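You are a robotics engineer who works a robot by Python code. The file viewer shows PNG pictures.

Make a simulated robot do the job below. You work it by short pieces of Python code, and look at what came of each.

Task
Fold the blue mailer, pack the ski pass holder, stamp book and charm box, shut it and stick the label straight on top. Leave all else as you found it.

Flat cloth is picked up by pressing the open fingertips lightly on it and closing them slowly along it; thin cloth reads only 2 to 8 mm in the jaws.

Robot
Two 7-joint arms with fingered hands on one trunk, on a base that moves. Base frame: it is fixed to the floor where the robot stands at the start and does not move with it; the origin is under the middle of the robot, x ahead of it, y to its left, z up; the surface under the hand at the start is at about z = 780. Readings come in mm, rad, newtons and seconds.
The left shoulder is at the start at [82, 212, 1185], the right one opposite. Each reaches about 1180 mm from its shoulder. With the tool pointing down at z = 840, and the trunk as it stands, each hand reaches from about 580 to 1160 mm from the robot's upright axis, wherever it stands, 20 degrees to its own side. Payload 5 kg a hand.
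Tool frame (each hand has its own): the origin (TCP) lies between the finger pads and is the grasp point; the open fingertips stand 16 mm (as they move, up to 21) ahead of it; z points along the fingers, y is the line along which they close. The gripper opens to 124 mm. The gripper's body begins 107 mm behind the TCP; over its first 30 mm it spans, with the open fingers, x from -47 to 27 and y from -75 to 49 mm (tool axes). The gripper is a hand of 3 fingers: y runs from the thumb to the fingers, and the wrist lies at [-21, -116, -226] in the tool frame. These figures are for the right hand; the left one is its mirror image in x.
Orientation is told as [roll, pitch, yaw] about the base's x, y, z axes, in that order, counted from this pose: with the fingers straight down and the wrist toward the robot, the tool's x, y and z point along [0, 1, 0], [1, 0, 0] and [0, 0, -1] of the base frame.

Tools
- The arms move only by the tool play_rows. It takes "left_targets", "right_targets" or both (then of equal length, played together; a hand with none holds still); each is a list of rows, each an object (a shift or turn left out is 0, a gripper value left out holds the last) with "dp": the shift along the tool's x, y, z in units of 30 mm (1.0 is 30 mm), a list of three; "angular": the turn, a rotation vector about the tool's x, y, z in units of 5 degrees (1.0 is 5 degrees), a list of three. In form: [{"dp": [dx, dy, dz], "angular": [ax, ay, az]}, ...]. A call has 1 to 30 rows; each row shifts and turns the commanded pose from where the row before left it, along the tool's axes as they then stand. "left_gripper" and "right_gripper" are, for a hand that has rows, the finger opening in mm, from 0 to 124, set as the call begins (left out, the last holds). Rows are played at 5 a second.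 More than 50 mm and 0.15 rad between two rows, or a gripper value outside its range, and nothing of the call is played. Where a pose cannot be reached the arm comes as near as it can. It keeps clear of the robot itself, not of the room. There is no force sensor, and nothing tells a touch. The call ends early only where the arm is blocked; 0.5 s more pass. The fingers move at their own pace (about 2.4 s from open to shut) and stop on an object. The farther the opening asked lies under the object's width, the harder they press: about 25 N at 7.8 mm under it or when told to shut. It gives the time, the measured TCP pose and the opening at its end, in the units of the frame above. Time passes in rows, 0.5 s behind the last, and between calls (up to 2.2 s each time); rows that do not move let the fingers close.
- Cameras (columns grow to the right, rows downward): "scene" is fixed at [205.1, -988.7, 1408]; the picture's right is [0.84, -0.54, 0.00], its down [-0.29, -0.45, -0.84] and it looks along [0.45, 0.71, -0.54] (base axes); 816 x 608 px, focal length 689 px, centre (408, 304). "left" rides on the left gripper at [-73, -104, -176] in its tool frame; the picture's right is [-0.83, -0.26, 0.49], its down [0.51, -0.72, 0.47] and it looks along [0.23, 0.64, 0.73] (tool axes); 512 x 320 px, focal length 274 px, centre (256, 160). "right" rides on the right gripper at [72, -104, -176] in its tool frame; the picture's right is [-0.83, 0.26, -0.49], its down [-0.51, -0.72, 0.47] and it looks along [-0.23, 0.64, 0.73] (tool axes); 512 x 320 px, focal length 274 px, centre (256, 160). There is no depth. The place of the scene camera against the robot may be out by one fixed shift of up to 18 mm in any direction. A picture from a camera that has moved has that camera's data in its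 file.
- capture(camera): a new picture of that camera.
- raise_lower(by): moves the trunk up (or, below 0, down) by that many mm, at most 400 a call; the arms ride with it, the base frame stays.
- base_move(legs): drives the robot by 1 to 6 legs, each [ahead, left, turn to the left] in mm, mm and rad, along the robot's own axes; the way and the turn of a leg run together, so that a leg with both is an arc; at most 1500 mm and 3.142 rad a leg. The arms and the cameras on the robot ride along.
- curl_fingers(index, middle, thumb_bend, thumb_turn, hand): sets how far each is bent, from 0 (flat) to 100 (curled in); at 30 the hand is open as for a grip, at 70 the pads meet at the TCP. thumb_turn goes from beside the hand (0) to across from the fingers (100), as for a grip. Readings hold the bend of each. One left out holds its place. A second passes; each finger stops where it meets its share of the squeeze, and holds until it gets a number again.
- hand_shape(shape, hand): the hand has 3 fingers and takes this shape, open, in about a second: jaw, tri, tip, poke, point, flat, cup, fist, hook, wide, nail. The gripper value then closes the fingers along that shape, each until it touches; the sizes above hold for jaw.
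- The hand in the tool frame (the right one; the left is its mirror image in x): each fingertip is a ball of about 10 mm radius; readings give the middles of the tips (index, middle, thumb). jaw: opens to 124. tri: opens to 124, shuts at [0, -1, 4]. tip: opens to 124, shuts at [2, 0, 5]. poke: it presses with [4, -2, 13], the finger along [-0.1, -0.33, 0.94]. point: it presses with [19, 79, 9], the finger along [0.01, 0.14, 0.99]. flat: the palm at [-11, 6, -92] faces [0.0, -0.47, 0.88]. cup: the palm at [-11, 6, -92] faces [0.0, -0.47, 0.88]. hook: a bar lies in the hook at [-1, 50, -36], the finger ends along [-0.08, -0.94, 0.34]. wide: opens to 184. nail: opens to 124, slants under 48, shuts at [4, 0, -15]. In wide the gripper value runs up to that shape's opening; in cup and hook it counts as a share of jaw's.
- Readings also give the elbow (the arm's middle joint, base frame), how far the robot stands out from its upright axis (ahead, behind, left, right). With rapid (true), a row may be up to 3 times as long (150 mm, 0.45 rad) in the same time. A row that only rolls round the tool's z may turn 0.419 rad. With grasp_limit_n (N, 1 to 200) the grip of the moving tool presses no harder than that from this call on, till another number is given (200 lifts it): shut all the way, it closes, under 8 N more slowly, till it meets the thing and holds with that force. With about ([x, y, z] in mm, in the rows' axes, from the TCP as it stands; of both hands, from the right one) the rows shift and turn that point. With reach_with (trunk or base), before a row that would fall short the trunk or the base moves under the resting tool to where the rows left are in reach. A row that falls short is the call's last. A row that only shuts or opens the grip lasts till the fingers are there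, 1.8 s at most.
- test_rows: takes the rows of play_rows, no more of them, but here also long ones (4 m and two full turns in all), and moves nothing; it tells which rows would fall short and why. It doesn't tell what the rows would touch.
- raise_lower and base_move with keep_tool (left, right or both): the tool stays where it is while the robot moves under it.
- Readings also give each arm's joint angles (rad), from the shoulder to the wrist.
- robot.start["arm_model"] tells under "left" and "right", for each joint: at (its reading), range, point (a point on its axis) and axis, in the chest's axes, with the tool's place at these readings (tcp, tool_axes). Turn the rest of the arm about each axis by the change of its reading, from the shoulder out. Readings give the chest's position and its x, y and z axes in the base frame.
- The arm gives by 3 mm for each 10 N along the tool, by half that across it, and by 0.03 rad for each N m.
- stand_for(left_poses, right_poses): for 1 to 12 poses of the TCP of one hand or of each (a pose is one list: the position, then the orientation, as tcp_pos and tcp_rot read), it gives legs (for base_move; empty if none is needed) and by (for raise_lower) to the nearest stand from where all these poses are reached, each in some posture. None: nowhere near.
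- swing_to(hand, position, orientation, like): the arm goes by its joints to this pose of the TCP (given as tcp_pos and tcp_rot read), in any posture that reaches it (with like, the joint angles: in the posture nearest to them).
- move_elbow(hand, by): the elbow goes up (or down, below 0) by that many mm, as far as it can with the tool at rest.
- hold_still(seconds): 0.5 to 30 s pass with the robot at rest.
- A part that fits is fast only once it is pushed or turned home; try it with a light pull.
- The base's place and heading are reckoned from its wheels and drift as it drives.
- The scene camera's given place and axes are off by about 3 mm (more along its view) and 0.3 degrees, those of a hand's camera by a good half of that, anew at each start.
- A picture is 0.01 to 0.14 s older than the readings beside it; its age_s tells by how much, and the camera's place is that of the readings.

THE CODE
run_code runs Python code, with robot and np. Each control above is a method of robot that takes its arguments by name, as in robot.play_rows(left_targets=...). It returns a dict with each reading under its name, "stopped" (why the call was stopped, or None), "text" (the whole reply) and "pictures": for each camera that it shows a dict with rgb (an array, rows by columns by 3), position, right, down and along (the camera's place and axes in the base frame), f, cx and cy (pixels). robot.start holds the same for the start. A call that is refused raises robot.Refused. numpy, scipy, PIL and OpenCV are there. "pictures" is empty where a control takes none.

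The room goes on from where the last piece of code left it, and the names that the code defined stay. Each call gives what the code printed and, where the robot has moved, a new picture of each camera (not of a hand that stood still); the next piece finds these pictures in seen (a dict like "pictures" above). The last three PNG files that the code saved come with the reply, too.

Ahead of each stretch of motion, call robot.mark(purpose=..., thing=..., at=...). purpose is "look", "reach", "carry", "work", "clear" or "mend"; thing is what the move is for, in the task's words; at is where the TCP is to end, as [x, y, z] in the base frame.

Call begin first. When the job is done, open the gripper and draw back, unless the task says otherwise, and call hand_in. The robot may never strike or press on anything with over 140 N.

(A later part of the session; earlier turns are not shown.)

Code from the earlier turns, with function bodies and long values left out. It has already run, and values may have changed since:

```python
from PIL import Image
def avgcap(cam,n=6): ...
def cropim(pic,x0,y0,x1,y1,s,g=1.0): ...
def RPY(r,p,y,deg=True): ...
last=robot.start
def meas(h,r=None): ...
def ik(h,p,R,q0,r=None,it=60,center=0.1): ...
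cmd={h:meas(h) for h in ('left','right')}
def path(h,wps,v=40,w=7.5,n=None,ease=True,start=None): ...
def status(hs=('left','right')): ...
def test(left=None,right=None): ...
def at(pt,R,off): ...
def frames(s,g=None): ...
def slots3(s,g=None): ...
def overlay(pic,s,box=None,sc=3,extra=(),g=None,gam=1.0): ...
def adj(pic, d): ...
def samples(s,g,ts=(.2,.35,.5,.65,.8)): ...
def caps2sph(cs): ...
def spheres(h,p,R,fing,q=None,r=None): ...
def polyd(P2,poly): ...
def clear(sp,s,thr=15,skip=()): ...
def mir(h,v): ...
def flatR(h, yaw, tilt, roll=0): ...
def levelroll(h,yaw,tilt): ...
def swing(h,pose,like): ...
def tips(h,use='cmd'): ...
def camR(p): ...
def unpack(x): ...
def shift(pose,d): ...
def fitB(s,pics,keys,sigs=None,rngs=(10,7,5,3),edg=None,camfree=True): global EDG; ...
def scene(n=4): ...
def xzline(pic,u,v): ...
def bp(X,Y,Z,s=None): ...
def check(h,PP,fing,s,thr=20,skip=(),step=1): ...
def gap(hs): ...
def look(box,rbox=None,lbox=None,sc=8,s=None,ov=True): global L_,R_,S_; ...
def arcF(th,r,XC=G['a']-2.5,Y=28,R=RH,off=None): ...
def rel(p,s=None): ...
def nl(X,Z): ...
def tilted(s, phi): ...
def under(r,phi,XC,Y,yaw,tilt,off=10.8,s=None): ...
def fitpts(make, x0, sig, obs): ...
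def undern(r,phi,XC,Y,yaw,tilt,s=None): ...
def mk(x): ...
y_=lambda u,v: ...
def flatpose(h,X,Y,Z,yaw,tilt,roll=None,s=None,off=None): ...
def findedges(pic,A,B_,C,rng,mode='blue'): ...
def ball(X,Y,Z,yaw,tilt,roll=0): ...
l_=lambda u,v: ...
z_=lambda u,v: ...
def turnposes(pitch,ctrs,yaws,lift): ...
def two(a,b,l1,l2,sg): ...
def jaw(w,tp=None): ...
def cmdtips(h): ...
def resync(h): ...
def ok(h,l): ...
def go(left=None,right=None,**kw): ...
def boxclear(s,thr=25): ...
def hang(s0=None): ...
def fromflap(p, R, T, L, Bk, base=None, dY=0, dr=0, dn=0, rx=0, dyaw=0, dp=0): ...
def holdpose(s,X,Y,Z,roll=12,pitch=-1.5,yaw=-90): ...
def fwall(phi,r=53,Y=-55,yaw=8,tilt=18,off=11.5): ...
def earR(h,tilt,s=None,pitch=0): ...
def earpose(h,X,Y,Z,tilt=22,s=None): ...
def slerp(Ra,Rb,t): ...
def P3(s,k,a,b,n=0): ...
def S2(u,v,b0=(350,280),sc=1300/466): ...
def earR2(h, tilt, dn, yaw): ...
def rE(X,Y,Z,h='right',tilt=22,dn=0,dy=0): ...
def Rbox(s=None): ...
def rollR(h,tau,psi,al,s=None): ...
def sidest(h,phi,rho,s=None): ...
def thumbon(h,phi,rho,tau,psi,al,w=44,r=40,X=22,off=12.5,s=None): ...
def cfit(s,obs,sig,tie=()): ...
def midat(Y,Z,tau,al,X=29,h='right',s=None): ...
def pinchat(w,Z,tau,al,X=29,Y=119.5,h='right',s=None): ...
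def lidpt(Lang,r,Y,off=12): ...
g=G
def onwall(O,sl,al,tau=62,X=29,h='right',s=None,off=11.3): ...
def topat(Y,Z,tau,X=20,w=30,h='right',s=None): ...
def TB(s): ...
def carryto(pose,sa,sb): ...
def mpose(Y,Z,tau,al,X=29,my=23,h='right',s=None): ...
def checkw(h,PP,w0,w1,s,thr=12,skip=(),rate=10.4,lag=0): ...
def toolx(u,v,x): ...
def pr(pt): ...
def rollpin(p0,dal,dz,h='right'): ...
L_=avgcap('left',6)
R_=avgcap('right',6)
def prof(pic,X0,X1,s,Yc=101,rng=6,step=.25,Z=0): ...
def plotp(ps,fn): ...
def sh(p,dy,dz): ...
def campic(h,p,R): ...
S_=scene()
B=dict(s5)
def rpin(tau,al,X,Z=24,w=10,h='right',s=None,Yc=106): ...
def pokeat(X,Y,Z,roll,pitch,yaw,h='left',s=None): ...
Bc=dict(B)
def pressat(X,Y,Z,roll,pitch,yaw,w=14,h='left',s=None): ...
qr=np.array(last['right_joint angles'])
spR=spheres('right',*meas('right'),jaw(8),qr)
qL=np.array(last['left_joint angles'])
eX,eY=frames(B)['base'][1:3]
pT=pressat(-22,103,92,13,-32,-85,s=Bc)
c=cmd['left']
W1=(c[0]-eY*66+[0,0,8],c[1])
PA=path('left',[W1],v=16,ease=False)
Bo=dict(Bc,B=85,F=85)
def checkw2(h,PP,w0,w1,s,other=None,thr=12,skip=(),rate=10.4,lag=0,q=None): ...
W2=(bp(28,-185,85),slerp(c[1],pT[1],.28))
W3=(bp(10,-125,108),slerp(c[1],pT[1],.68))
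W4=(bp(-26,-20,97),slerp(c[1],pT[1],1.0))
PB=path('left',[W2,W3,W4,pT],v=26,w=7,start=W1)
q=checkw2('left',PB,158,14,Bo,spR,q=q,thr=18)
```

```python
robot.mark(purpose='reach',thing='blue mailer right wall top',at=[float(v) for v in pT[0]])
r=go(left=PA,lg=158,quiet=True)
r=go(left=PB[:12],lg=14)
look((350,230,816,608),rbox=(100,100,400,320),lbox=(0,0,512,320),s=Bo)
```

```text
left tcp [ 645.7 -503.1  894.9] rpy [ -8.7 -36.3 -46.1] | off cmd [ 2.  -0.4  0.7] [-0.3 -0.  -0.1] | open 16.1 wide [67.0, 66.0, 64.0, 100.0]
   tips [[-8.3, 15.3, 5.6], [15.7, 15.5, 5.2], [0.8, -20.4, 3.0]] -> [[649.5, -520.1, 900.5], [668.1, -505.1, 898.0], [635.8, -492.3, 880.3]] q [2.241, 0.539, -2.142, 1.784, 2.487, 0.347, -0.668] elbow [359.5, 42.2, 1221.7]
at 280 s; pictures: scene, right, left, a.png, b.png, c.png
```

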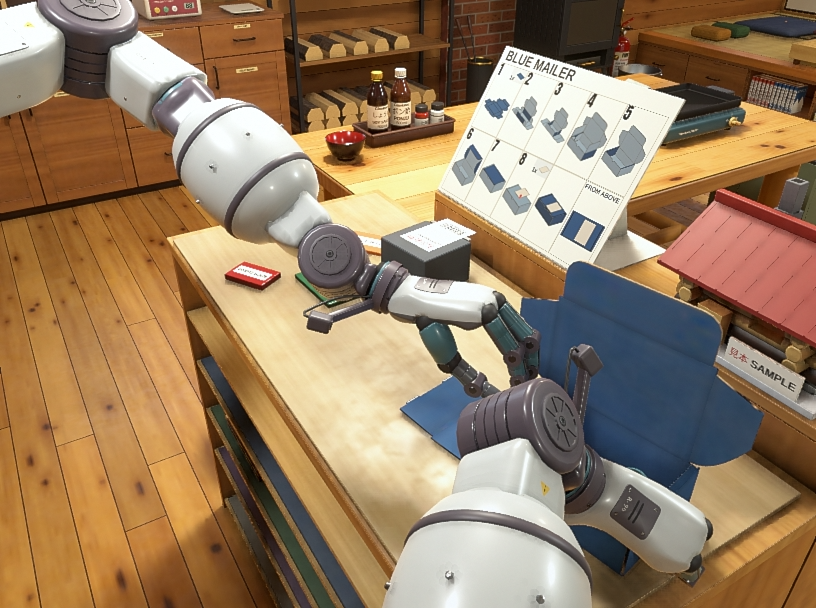

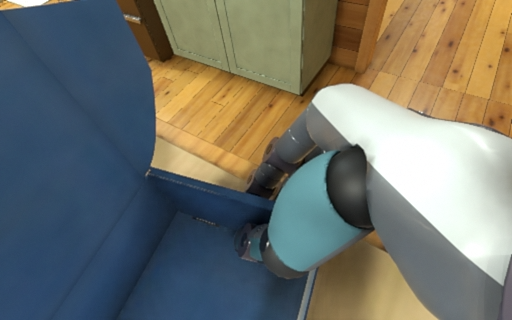

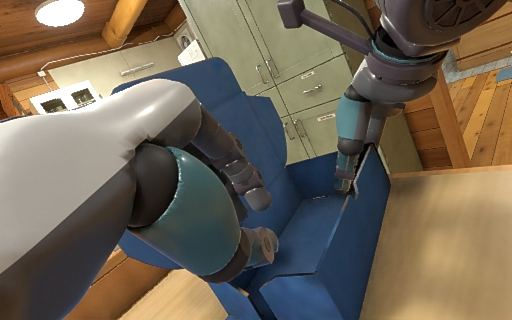

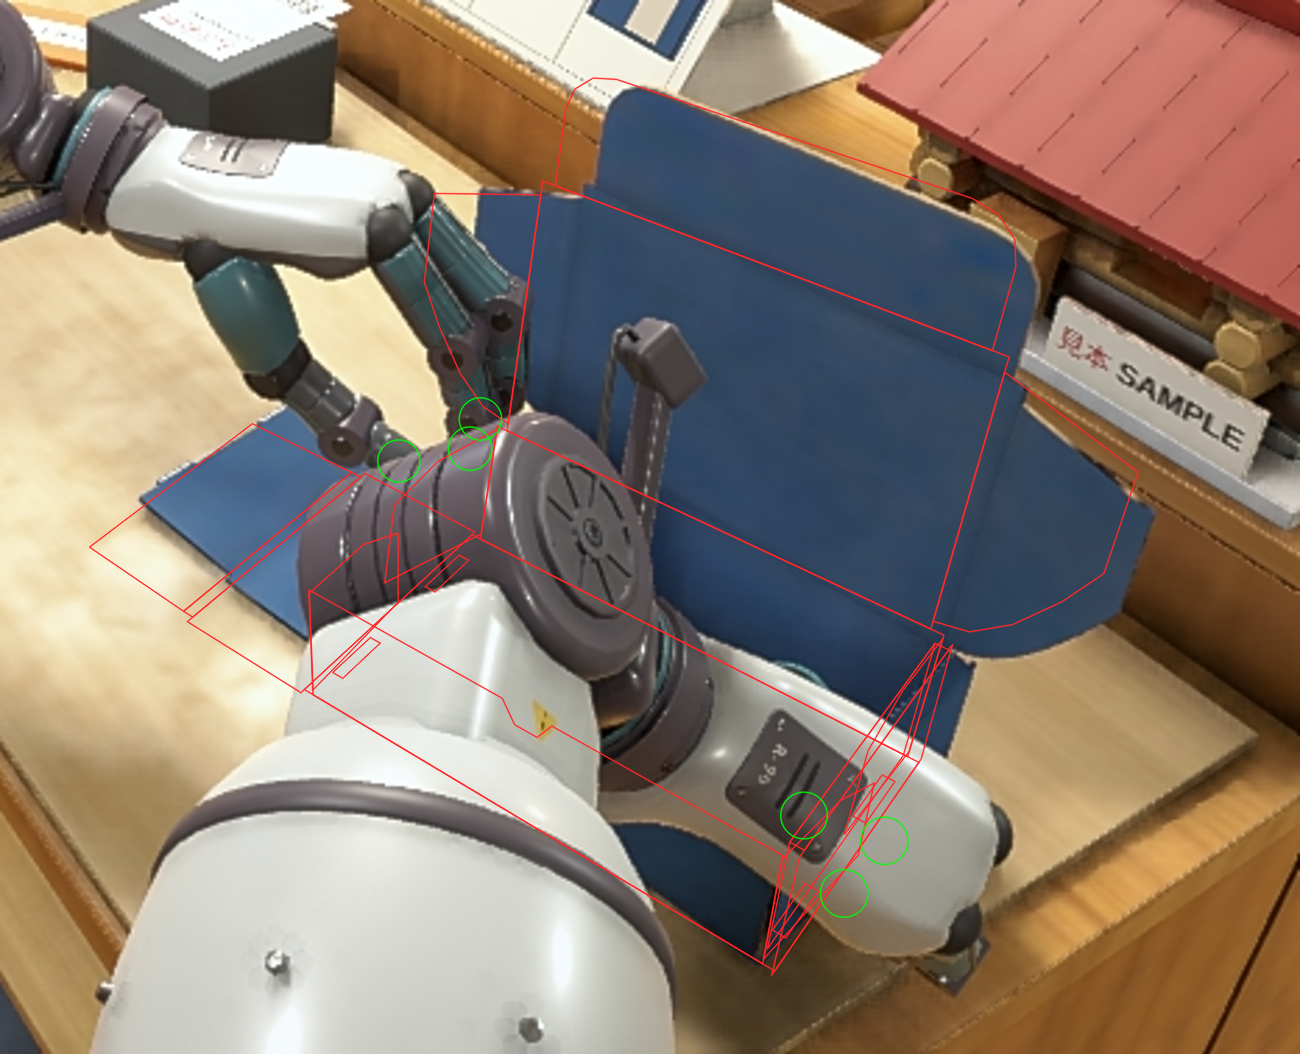

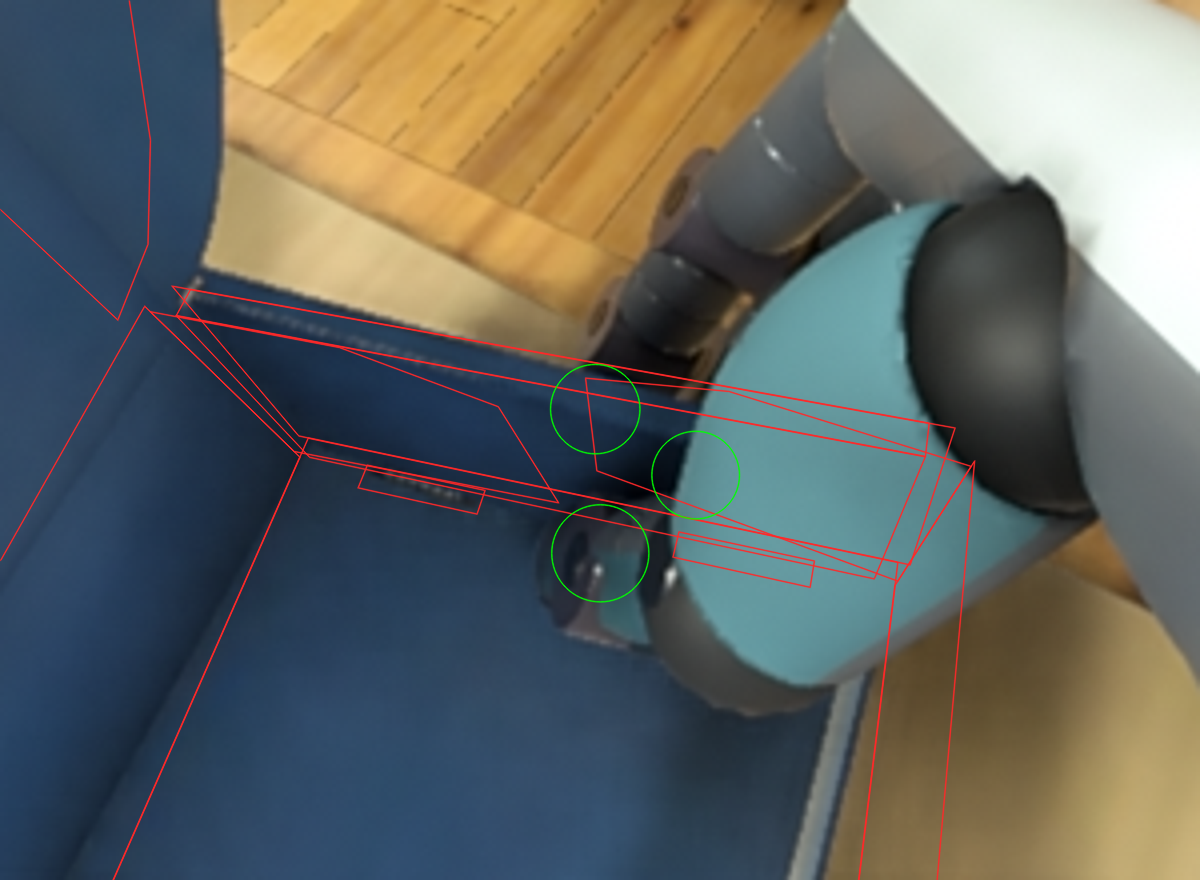

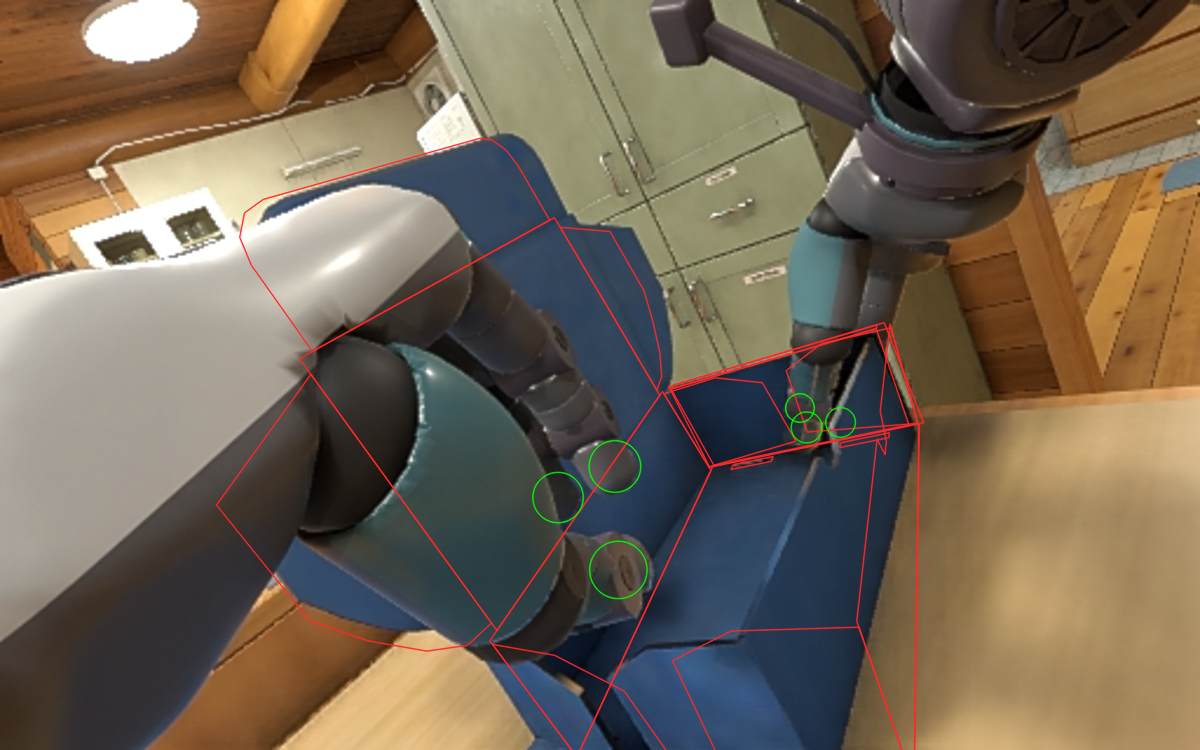

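```python
obs=[(L_,(0,0),1200/512,[('F',g['hf'],-g['bw'],742,636),('F',g['hf'],g['bw'],878,337),('F',0,g['bw'],917,426),('B',0,g['bw'],711,469),('W+',g['wl'],g['w2'],632,228),('I+',0,-g['si0'],672,389)]),
(S_,(350,230),1300/466,[('I-',g['hi'],g['si1'],140,500),('W-',g['wl'],g['w2'],481,188),('W+',g['wl'],g['w2'],1155,510),('O+',g['ho'],-g['so'],975,663),('O+',0,g['so'],763,957)]),
(R_,(100,100),4,[('O+',g['ho'],-g['so'],203,268),('B',0,g['bw'],312,445)])]
s6=cfit(dict(Bc,F=90,B=89,yaw=-168),obs,{'x':20,'y':20,'z':3,'yaw':10,'rx':2,'ry':2,'F':5,'B':5,'L':10,'O-':4,'O+':3})
print([rel(t,s6) for t in tips('right','meas')],bp(0,109,0,s6),bp(0,-109,0,s6))
overlay(R_,s6,(100,100,400,320),4).save('b.png');overlay(L_,s6,(256,100,426,240),7).save('c.png')
pT=pressat(-22,103,92,13,-32,-80,s=s6)
c=cmd['left'];W4=(bp(-20,-10,97,s6),pT[1])
PB=path('left',[W4,pT],v=24,w=7);print(len(PB))
spR=spheres('right',*meas('right'),jaw(8),np.array(last['right_joint angles']))
q=checkw2('left',PB,14,14,s6,spR,thr=16);print(q);test(left=PB)
```

```text
{'x': 686.4, 'y': -590.7, 'z': 789.2, 'yaw': -169.8, 'rx': 0.7, 'ry': -1.8, 'F': 89.5, 'B': 89.3, 'L': 1.6, 'O-': 0.9, 'O+': 90.0} err [0.4 2.5 4.3 1.7 0.1 1.3 0.4 0.8 1.4 0.6 3.3 3.2 2.5]
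[array([  3.3, 119.6,  24.8]), array([ 24. , 117.9,  10.3]), array([15.3, 92.4, 24.8])] [ 705.8 -698.   790.6] [ 667.1 -483.5  787.8]
10
5 [ 714.8 -595.2  883.6] 14 0.0 {('middle', 'L'): 13.4} 
6 [ 721.3 -615.6  881.8] 14 0.0 {('middle', 'L'): 10.5} 
7 [ 726.3 -636.4  880.2] 14 0.0 {('middle', 'L'): 9.3} 
8 [ 729.2 -657.7  878.8] 14 0.0 {('middle', 'L'): 10.2, ('middle', 'W+'): 13.7} 
9 [ 729.8 -667.3  878.1] 14 0.0 {('middle', 'L'): 11.4, ('middle', 'W+'): 11.5} 
[ 2.2  0.1 -2.1  1.3  2.2  0.2 -0.6]
left 10 every row is in reach
left fingertips at the last pose, as now bent (base frame): [[729.0, -684.0, 880.0], [750.0, -674.0, 886.0], [725.0, -652.0, 865.0]]
at 280 s; pictures: scene, b.png, c.png
```

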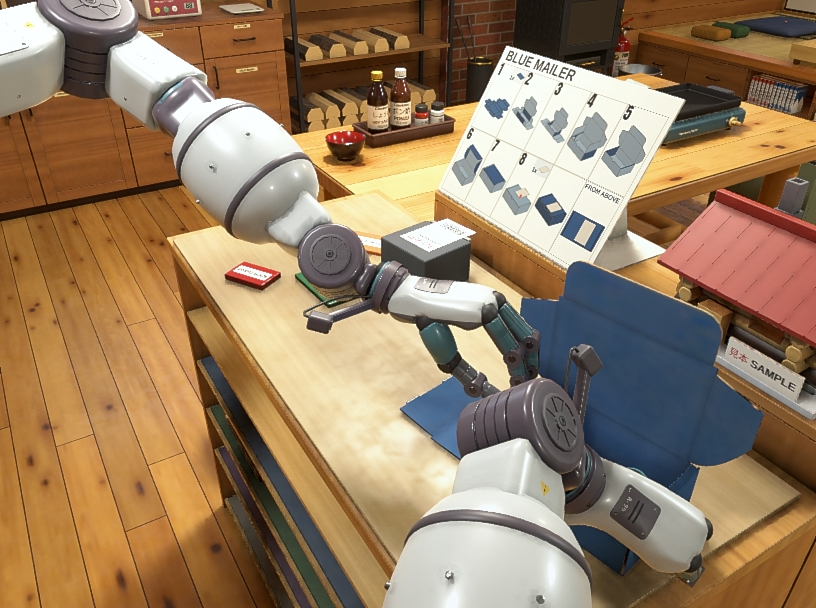

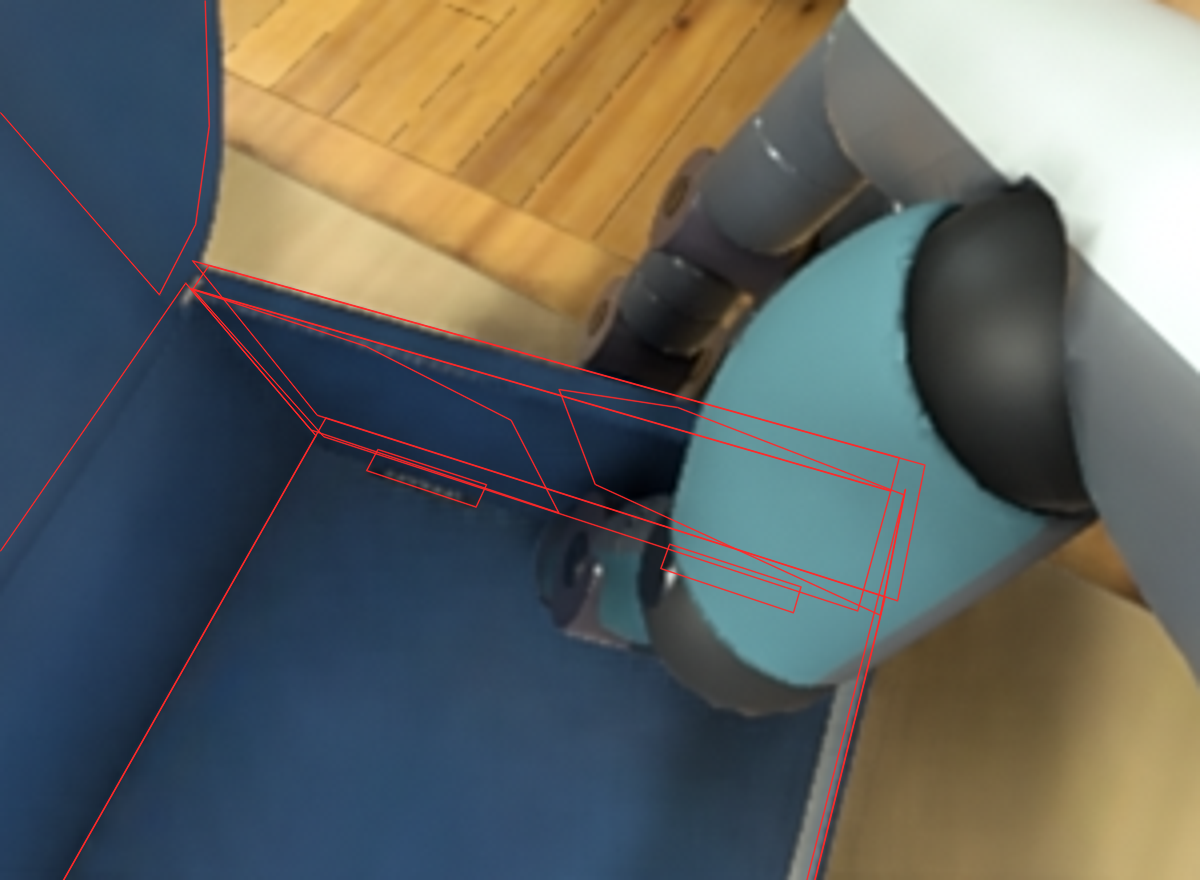

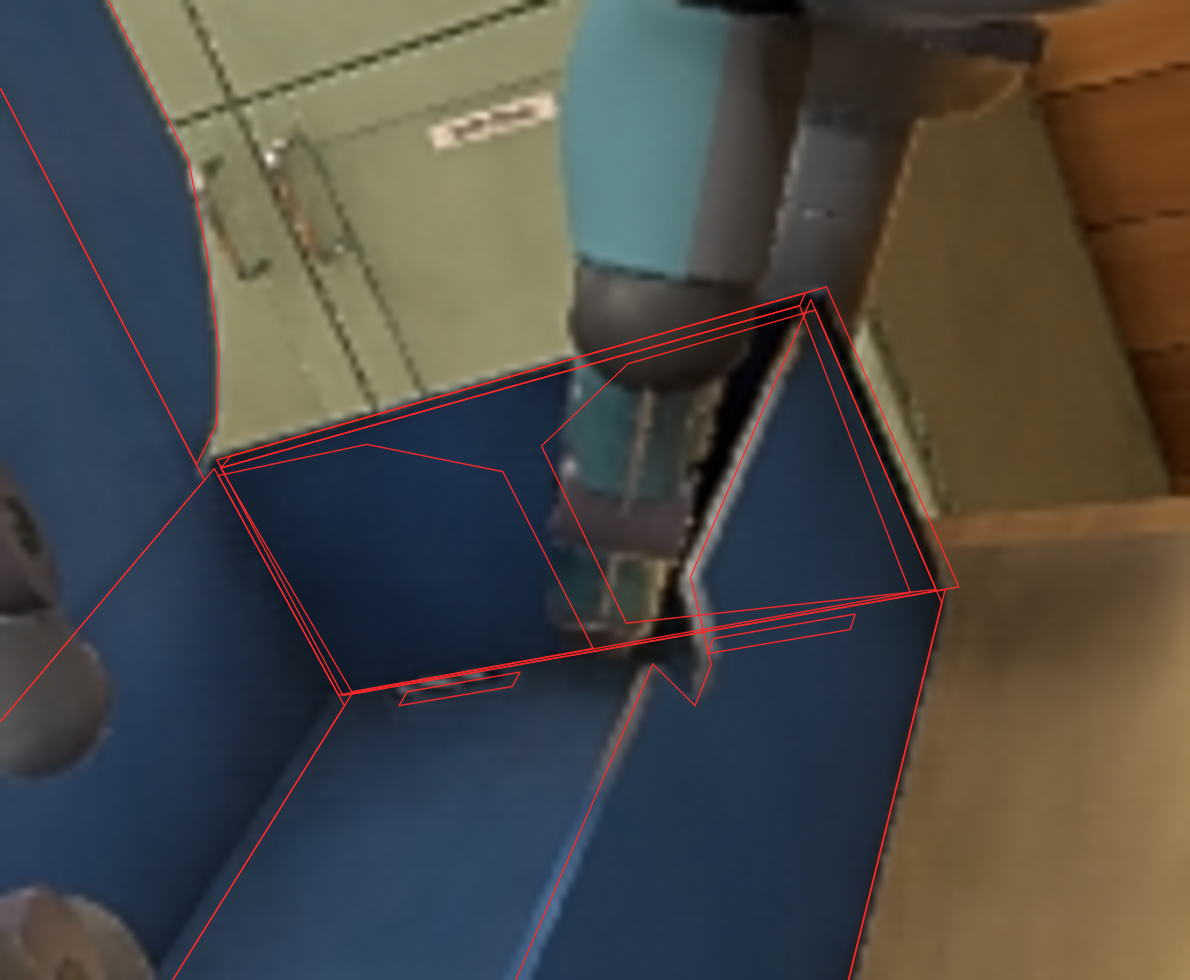

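```python
B=dict(s6);YB=B['yaw']+180
pT=pressat(-16,103,88,13,-32,-80)
W4=(bp(-16,-10,97),pT[1])
PB=path('left',[W4,pT],v=24,w=7)
q=checkw2('left',PB,14,14,s6,spR,thr=12)
r=go(left=PB,right=[cmd['right']],rg=4,grasp_limit_n=20)
print([rel(t) for t in tips('left','meas')],[rel(t) for t in tips('right','meas')])
look((560,380,760,600),rbox=(100,100,400,320),lbox=(170,100,400,320))
```

```text
left tcp [ 726.3 -668.2  874.2] rpy [ 13.1 -32.  -69.7] | off cmd [ 2.6  0.2 -0.1] [-0.  -0.1  0.1] | open 14.8 wide [66.0, 66.0, 65.0, 100.0]
   tips [[-9.1, 15.8, 4.5], [15.2, 17.2, 5.1], [0.1, -18.1, 3.9]] -> [[724.8, -686.7, 877.1], [746.6, -677.1, 882.0], [722.6, -655.3, 861.4]] q [2.185, 0.145, -2.105, 1.325, 2.314, 0.155, -0.695] elbow [414.6, -137.6, 1201.8]
right tcp [ 692.3 -699.3  816.6] rpy [ 35.1   7.2 -73.2] | off cmd [ 1.6  1.3 -1.3] [0.2 0.  0.2] | open 4.2 wide [69.0, 70.0, 66.0, 100.0]
   tips [[7.2, 9.5, 4.9], [-15.6, 9.4, 5.5], [-0.3, -16.6, 4.5]] -> [[703.4, -705.8, 815.5], [685.3, -709.4, 802.1], [689.6, -682.4, 814.9]] q [1.243, 0.799, -0.791, 1.827, 0.312, -1.527, 2.201] elbow [181.5, -923.3, 935.1]
[array([-17.9, 102.4,  87.2]), array([-40.9,  96.9,  92.9]), array([-21.8,  71. ,  72. ])] [array([  4.6, 116.6,  24.7]), array([ 22.6, 116.7,  10.6]), array([13.9, 91.1, 24. ])]
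at 282 s; pictures: scene, right, left, a.png, b.png, c.png
```

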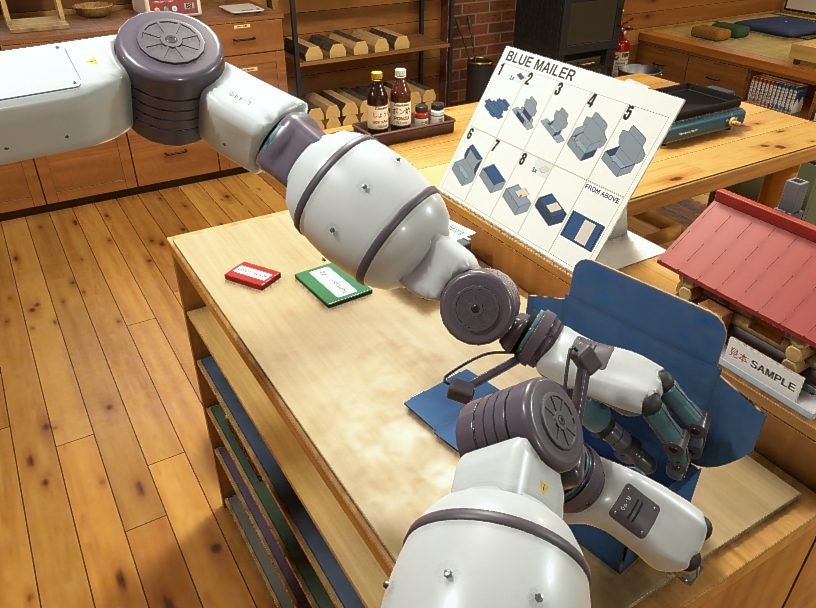

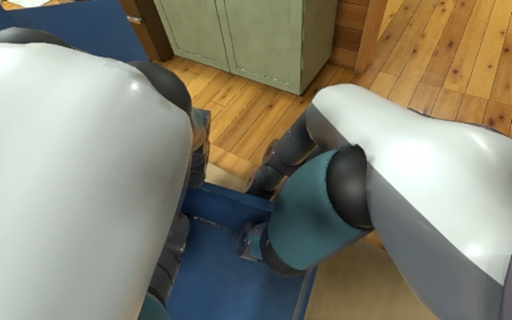

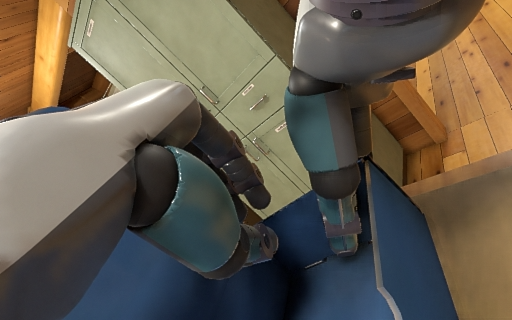

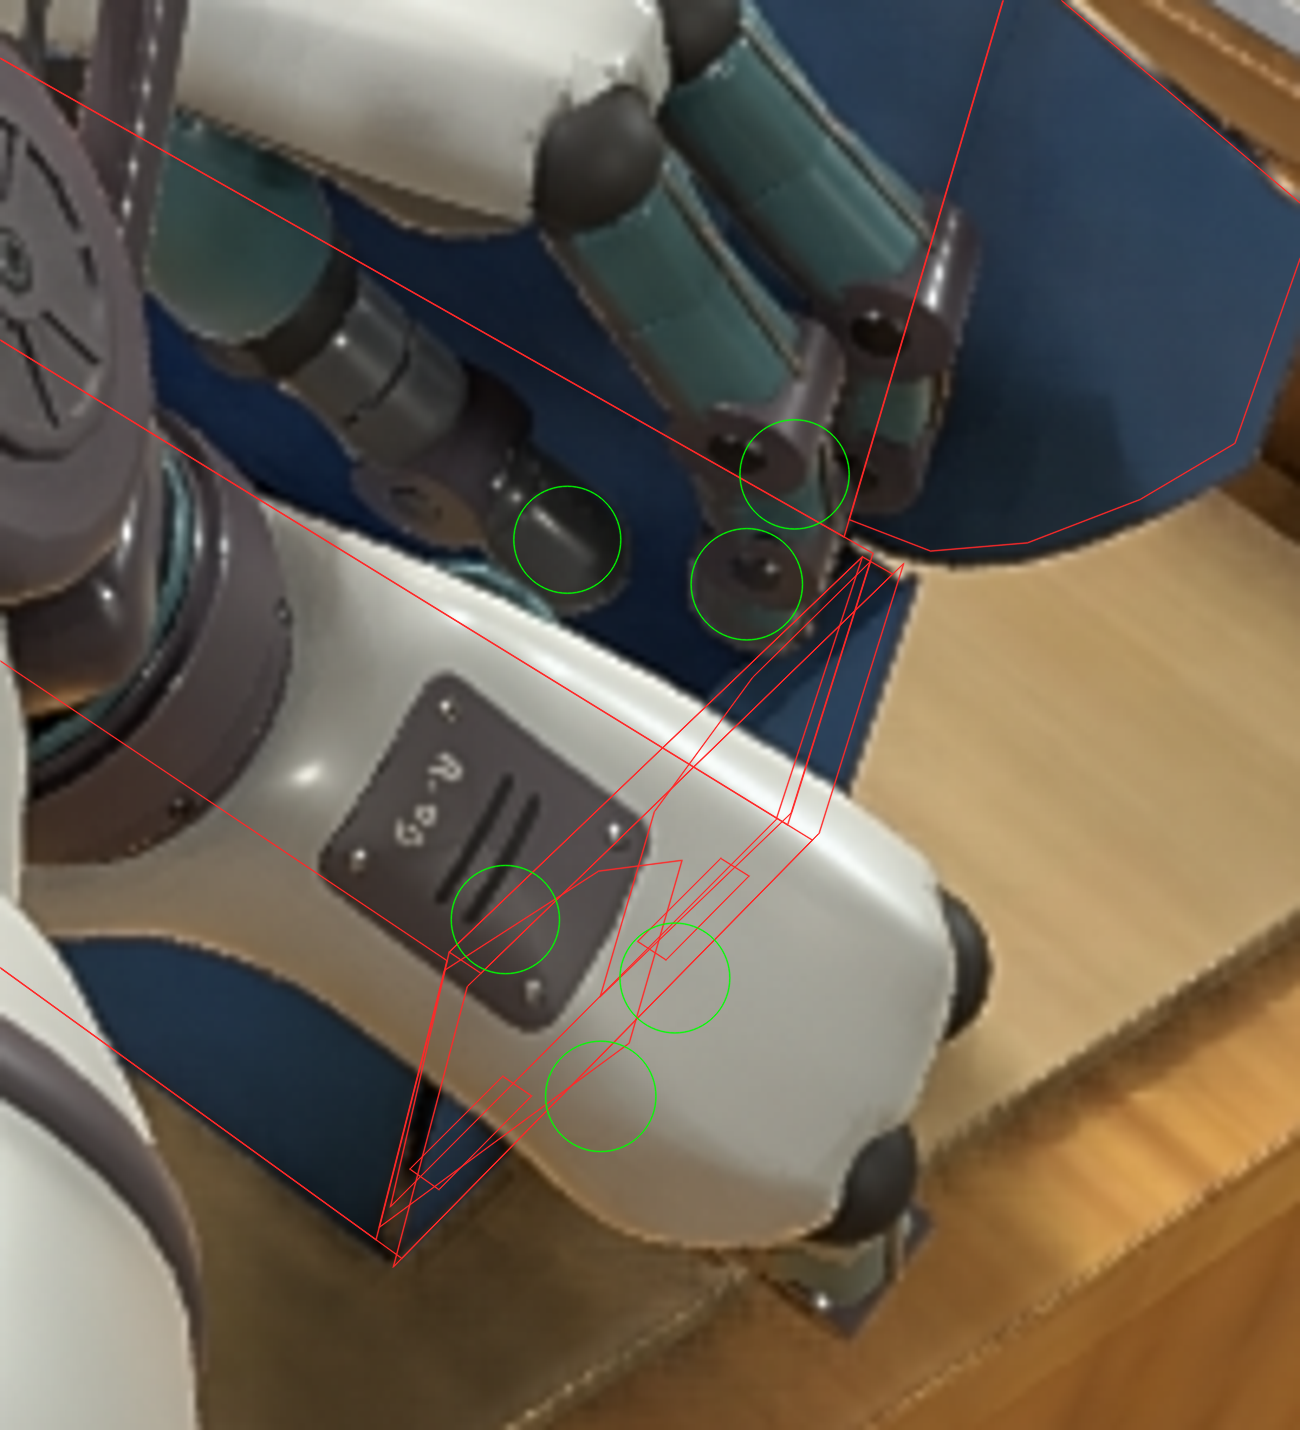

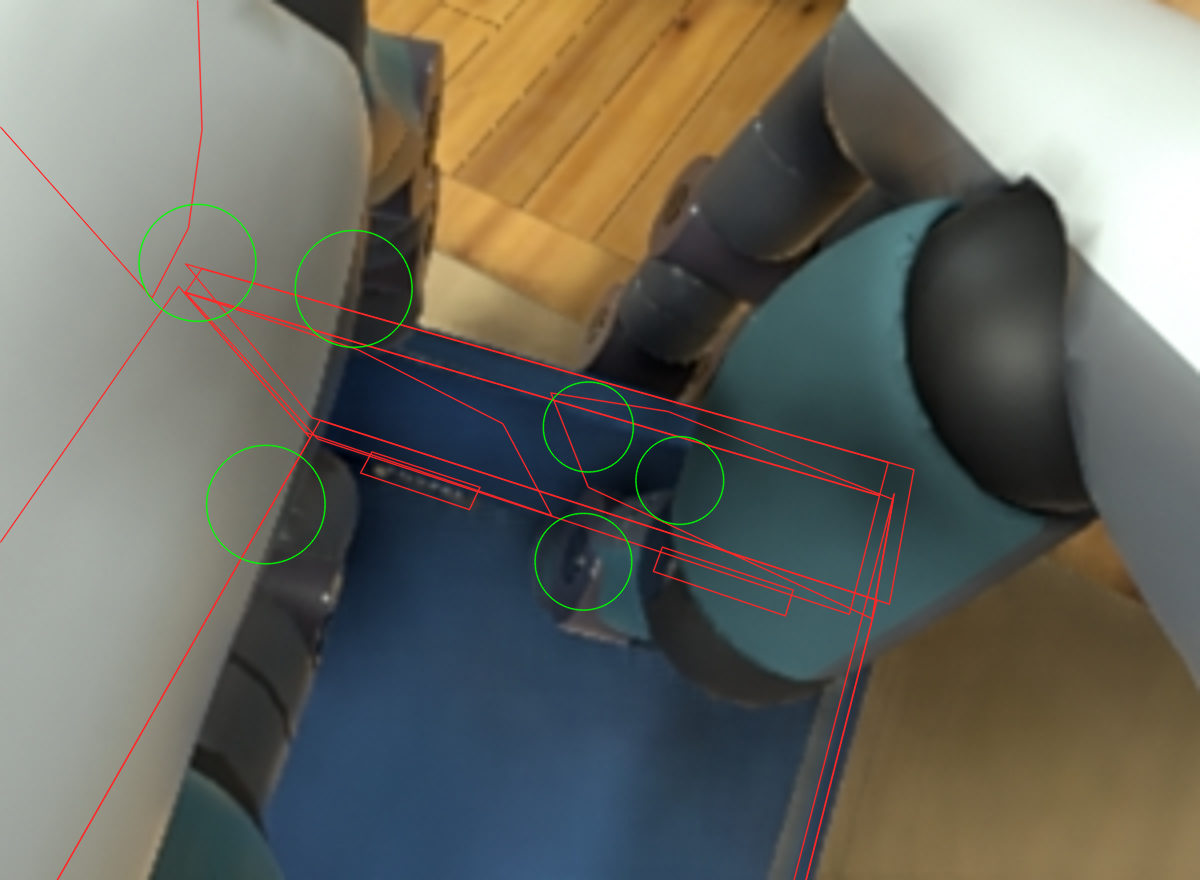

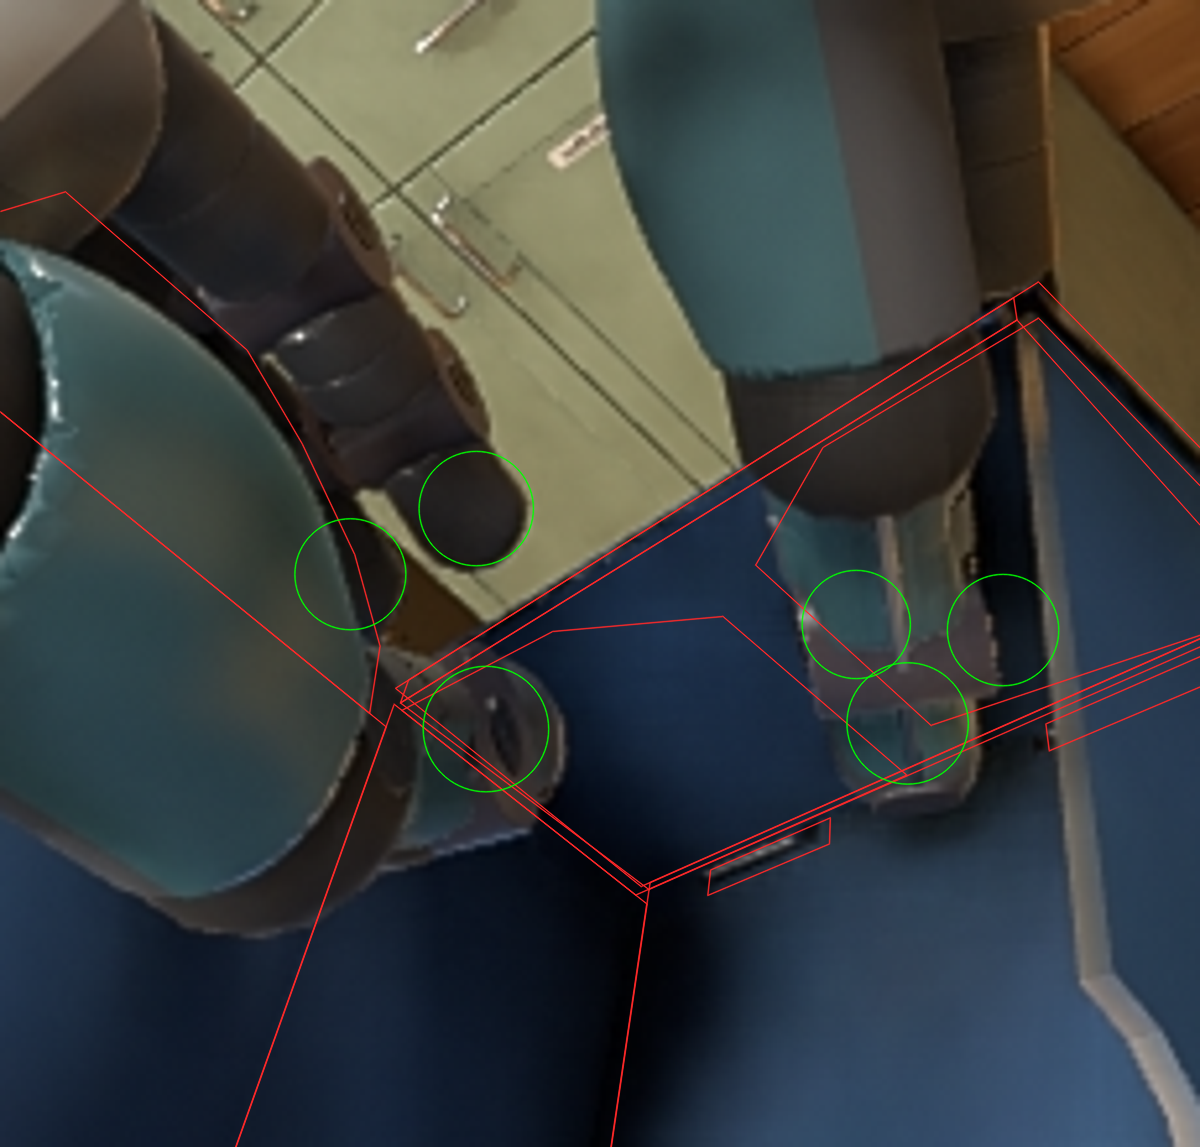

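```python
La=avgcap('left',6);Ra=avgcap('right',6)
pP=(pT[0]+eY*1.0+[0,0,-21],pT[1])
robot.mark(purpose='work',thing='blue mailer right wall tabs',at=[float(v) for v in pP[0]])
r=go(left=path('left',[pP],n=6)+[pP]);status(['right'])
print([rel(t) for t in tips('left','meas')]);print([l for l in r['text'].split('\n') if not any(l.startswith(k) for k in ('left','right','chest','trunk','robot','stands'))])
Lb=avgcap('left',6);Rb=avgcap('right',6)
im=Image.new('RGB',(1300,1300));im.paste(cropim(La,260,200,390,290,5,.6),(0,0));im.paste(cropim(Lb,260,180,390,270,5,.6),(650,0));im.paste(cropim(Ra,175,170,260,240,7.6,.6),(0,460));im.paste(cropim(Rb,175,170,260,240,7.6,.6),(650,460));im.crop((0,0,1300,1000)).save('a.png')
```

```text
left tcp [ 725.4 -669.2  859. ] rpy [ 12.9 -32.5 -69.7] | off cmd [1.4 0.2 5.7] [-0.5 -0.1  0.1] | open 14.9 wide [65.0, 66.0, 65.0, 100.0]
   tips [[-8.3, 17.1, 5.1], [15.2, 17.2, 5.1], [0.1, -18.1, 3.9]] -> [[725.2, -688.6, 862.4], [745.7, -678.0, 866.9], [721.7, -656.5, 846.1]] q [2.143, 0.147, -2.082, 1.306, 2.278, 0.157, -0.696] elbow [412.1, -136.5, 1183.5]
right tcp [ 690.8 -700.6  815.7] rpy [ 35.1   7.2 -73.2] | off cmd [ 0.1  0.  -2.2] [0.2 0.  0.2] | open 3.8 wide [69.0, 70.0, 67.0, 100.0]
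   tips [[7.7, 11.1, 5.7], [-15.0, 9.0, 5.6], [-0.3, -16.6, 4.5]] -> [[703.1, -708.3, 814.1], [684.2, -710.2, 801.5], [688.1, -683.7, 814.0]] q [1.241, 0.798, -0.792, 1.826, 0.311, -1.525, 2.201] elbow [180.7, -923.2, 932.3]
[array([-18.4, 104.1,  72.5]), array([-40.3,  97.5,  77.8]), array([-21.2,  71.7,  56.6])]
['time: 283.8']
at 284 s; pictures: scene, left, a.png
```

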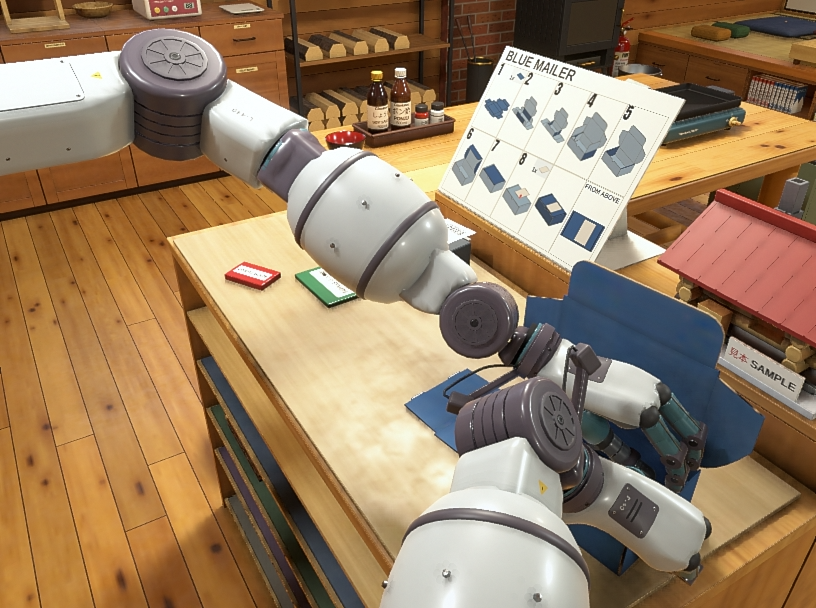

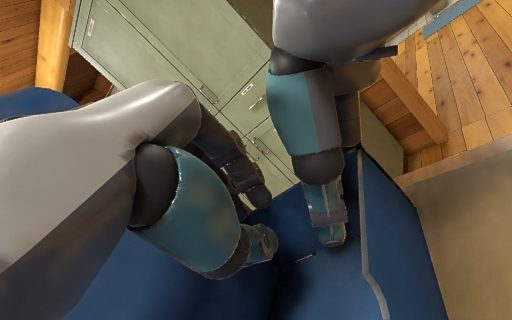

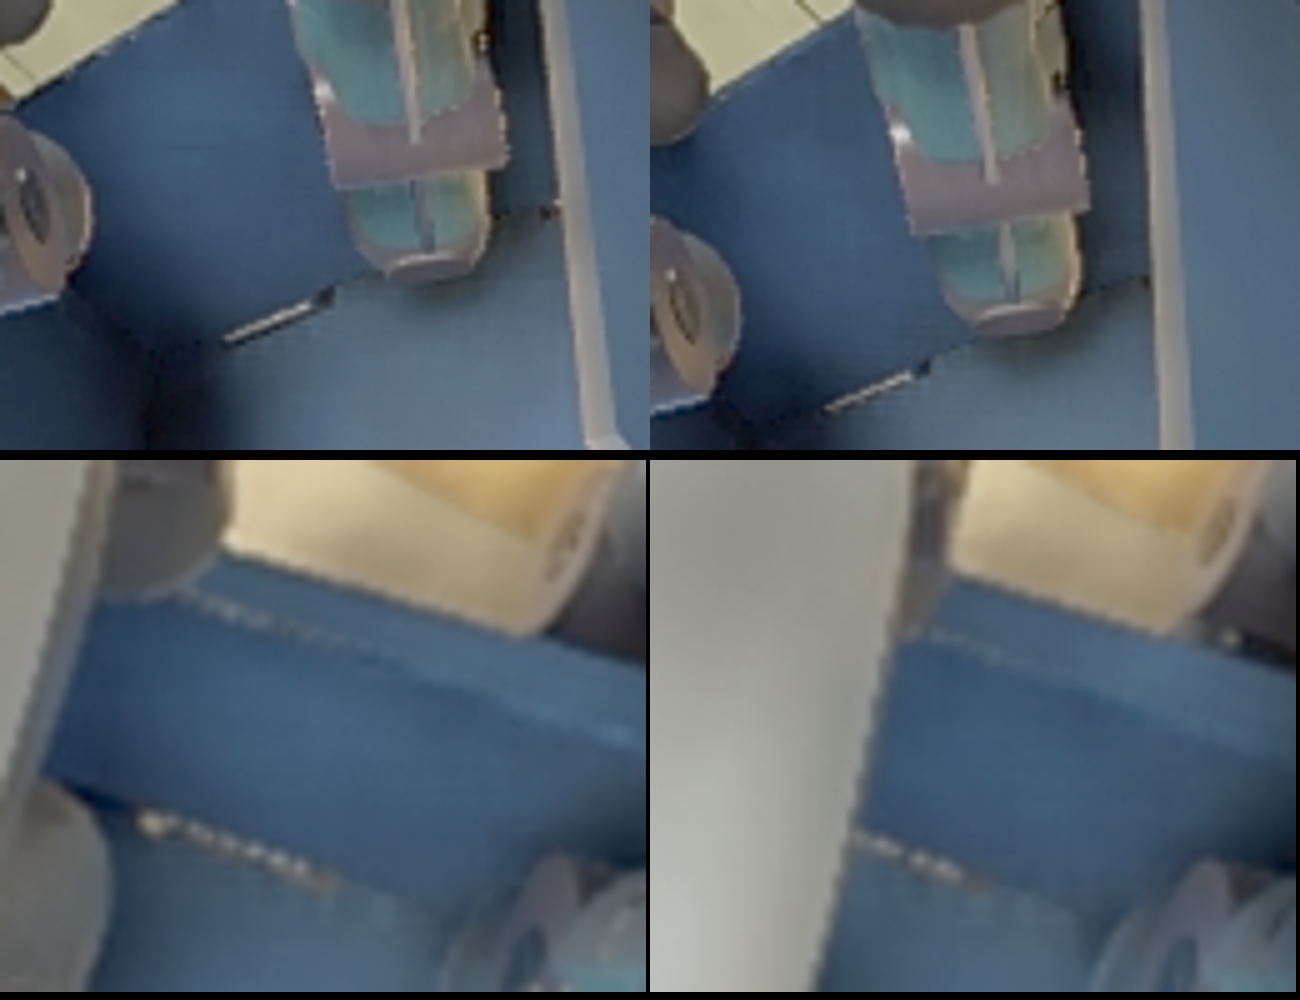

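```python
pP2=(pP[0]+[0,0,-6],pP[1])
r=go(left=path('left',[pP2],n=3,ease=False)+[pP2]*2);status(['right'])
print([rel(t) for t in tips('left','meas')])
Lc=avgcap('left',6);Rc=avgcap('right',6)
im=Image.new('RGB',(1300,1000));im.paste(cropim(Lb,260,180,390,270,5,.6),(0,0));im.paste(cropim(Lc,260,180,390,270,5,.6),(650,0));im.paste(cropim(Rb,175,170,260,240,7.6,.6),(0,460));im.paste(cropim(Rc,175,170,260,240,7.6,.6),(650,460));im.save('a.png')
plotp([('La',prof(La,-44,-32,B,Yc=103),'red'),('Lb',prof(Lb,-44,-32,B,Yc=103),'blue'),('Lc',prof(Lc,-44,-32,B,Yc=103),'green')],'b.png')
plotp([('La',prof(La,-18,-8,B,Yc=103),'red'),('Lb',prof(Lb,-18,-8,B,Yc=103),'blue'),('Lc',prof(Lc,-18,-8,B,Yc=103),'green')],'c.png')
```

```text
left tcp [ 724.8 -669.2  858. ] rpy [ 13.1 -32.9 -69.7] | off cmd [ 0.8  0.2 10.7] [-0.9 -0.4  0.1] | open 15.2 wide [64.0, 66.0, 65.0, 100.0]
   tips [[-8.7, 18.8, 4.7], [15.2, 17.2, 5.1], [0.1, -18.1, 3.9]] -> [[724.5, -689.9, 862.7], [745.1, -678.0, 866.1], [721.2, -656.5, 845.0]] q [2.133, 0.152, -2.072, 1.306, 2.264, 0.161, -0.696] elbow [414.0, -134.3, 1175.8]
right tcp [ 690.8 -700.5  816. ] rpy [ 34.9   7.2 -73.2] | off cmd [ 0.1  0.1 -1.9] [0.1 0.1 0.2] | open 5.9 wide [70.0, 70.0, 66.0, 100.0]
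   tips [[8.2, 10.7, 4.9], [-15.4, 8.6, 5.0], [-0.1, -17.0, 3.2]] -> [[703.0, -708.0, 815.3], [683.4, -709.9, 802.1], [687.5, -683.5, 815.5]] q [1.243, 0.798, -0.792, 1.826, 0.311, -1.525, 2.201] elbow [180.7, -923.2, 932.3]
[array([-17.5, 105.3,  72.8]), array([-39.7,  97.3,  76.9]), array([-20.7,  71.7,  55.5])]
at 286 s; pictures: scene, a.png, b.png, c.png
```

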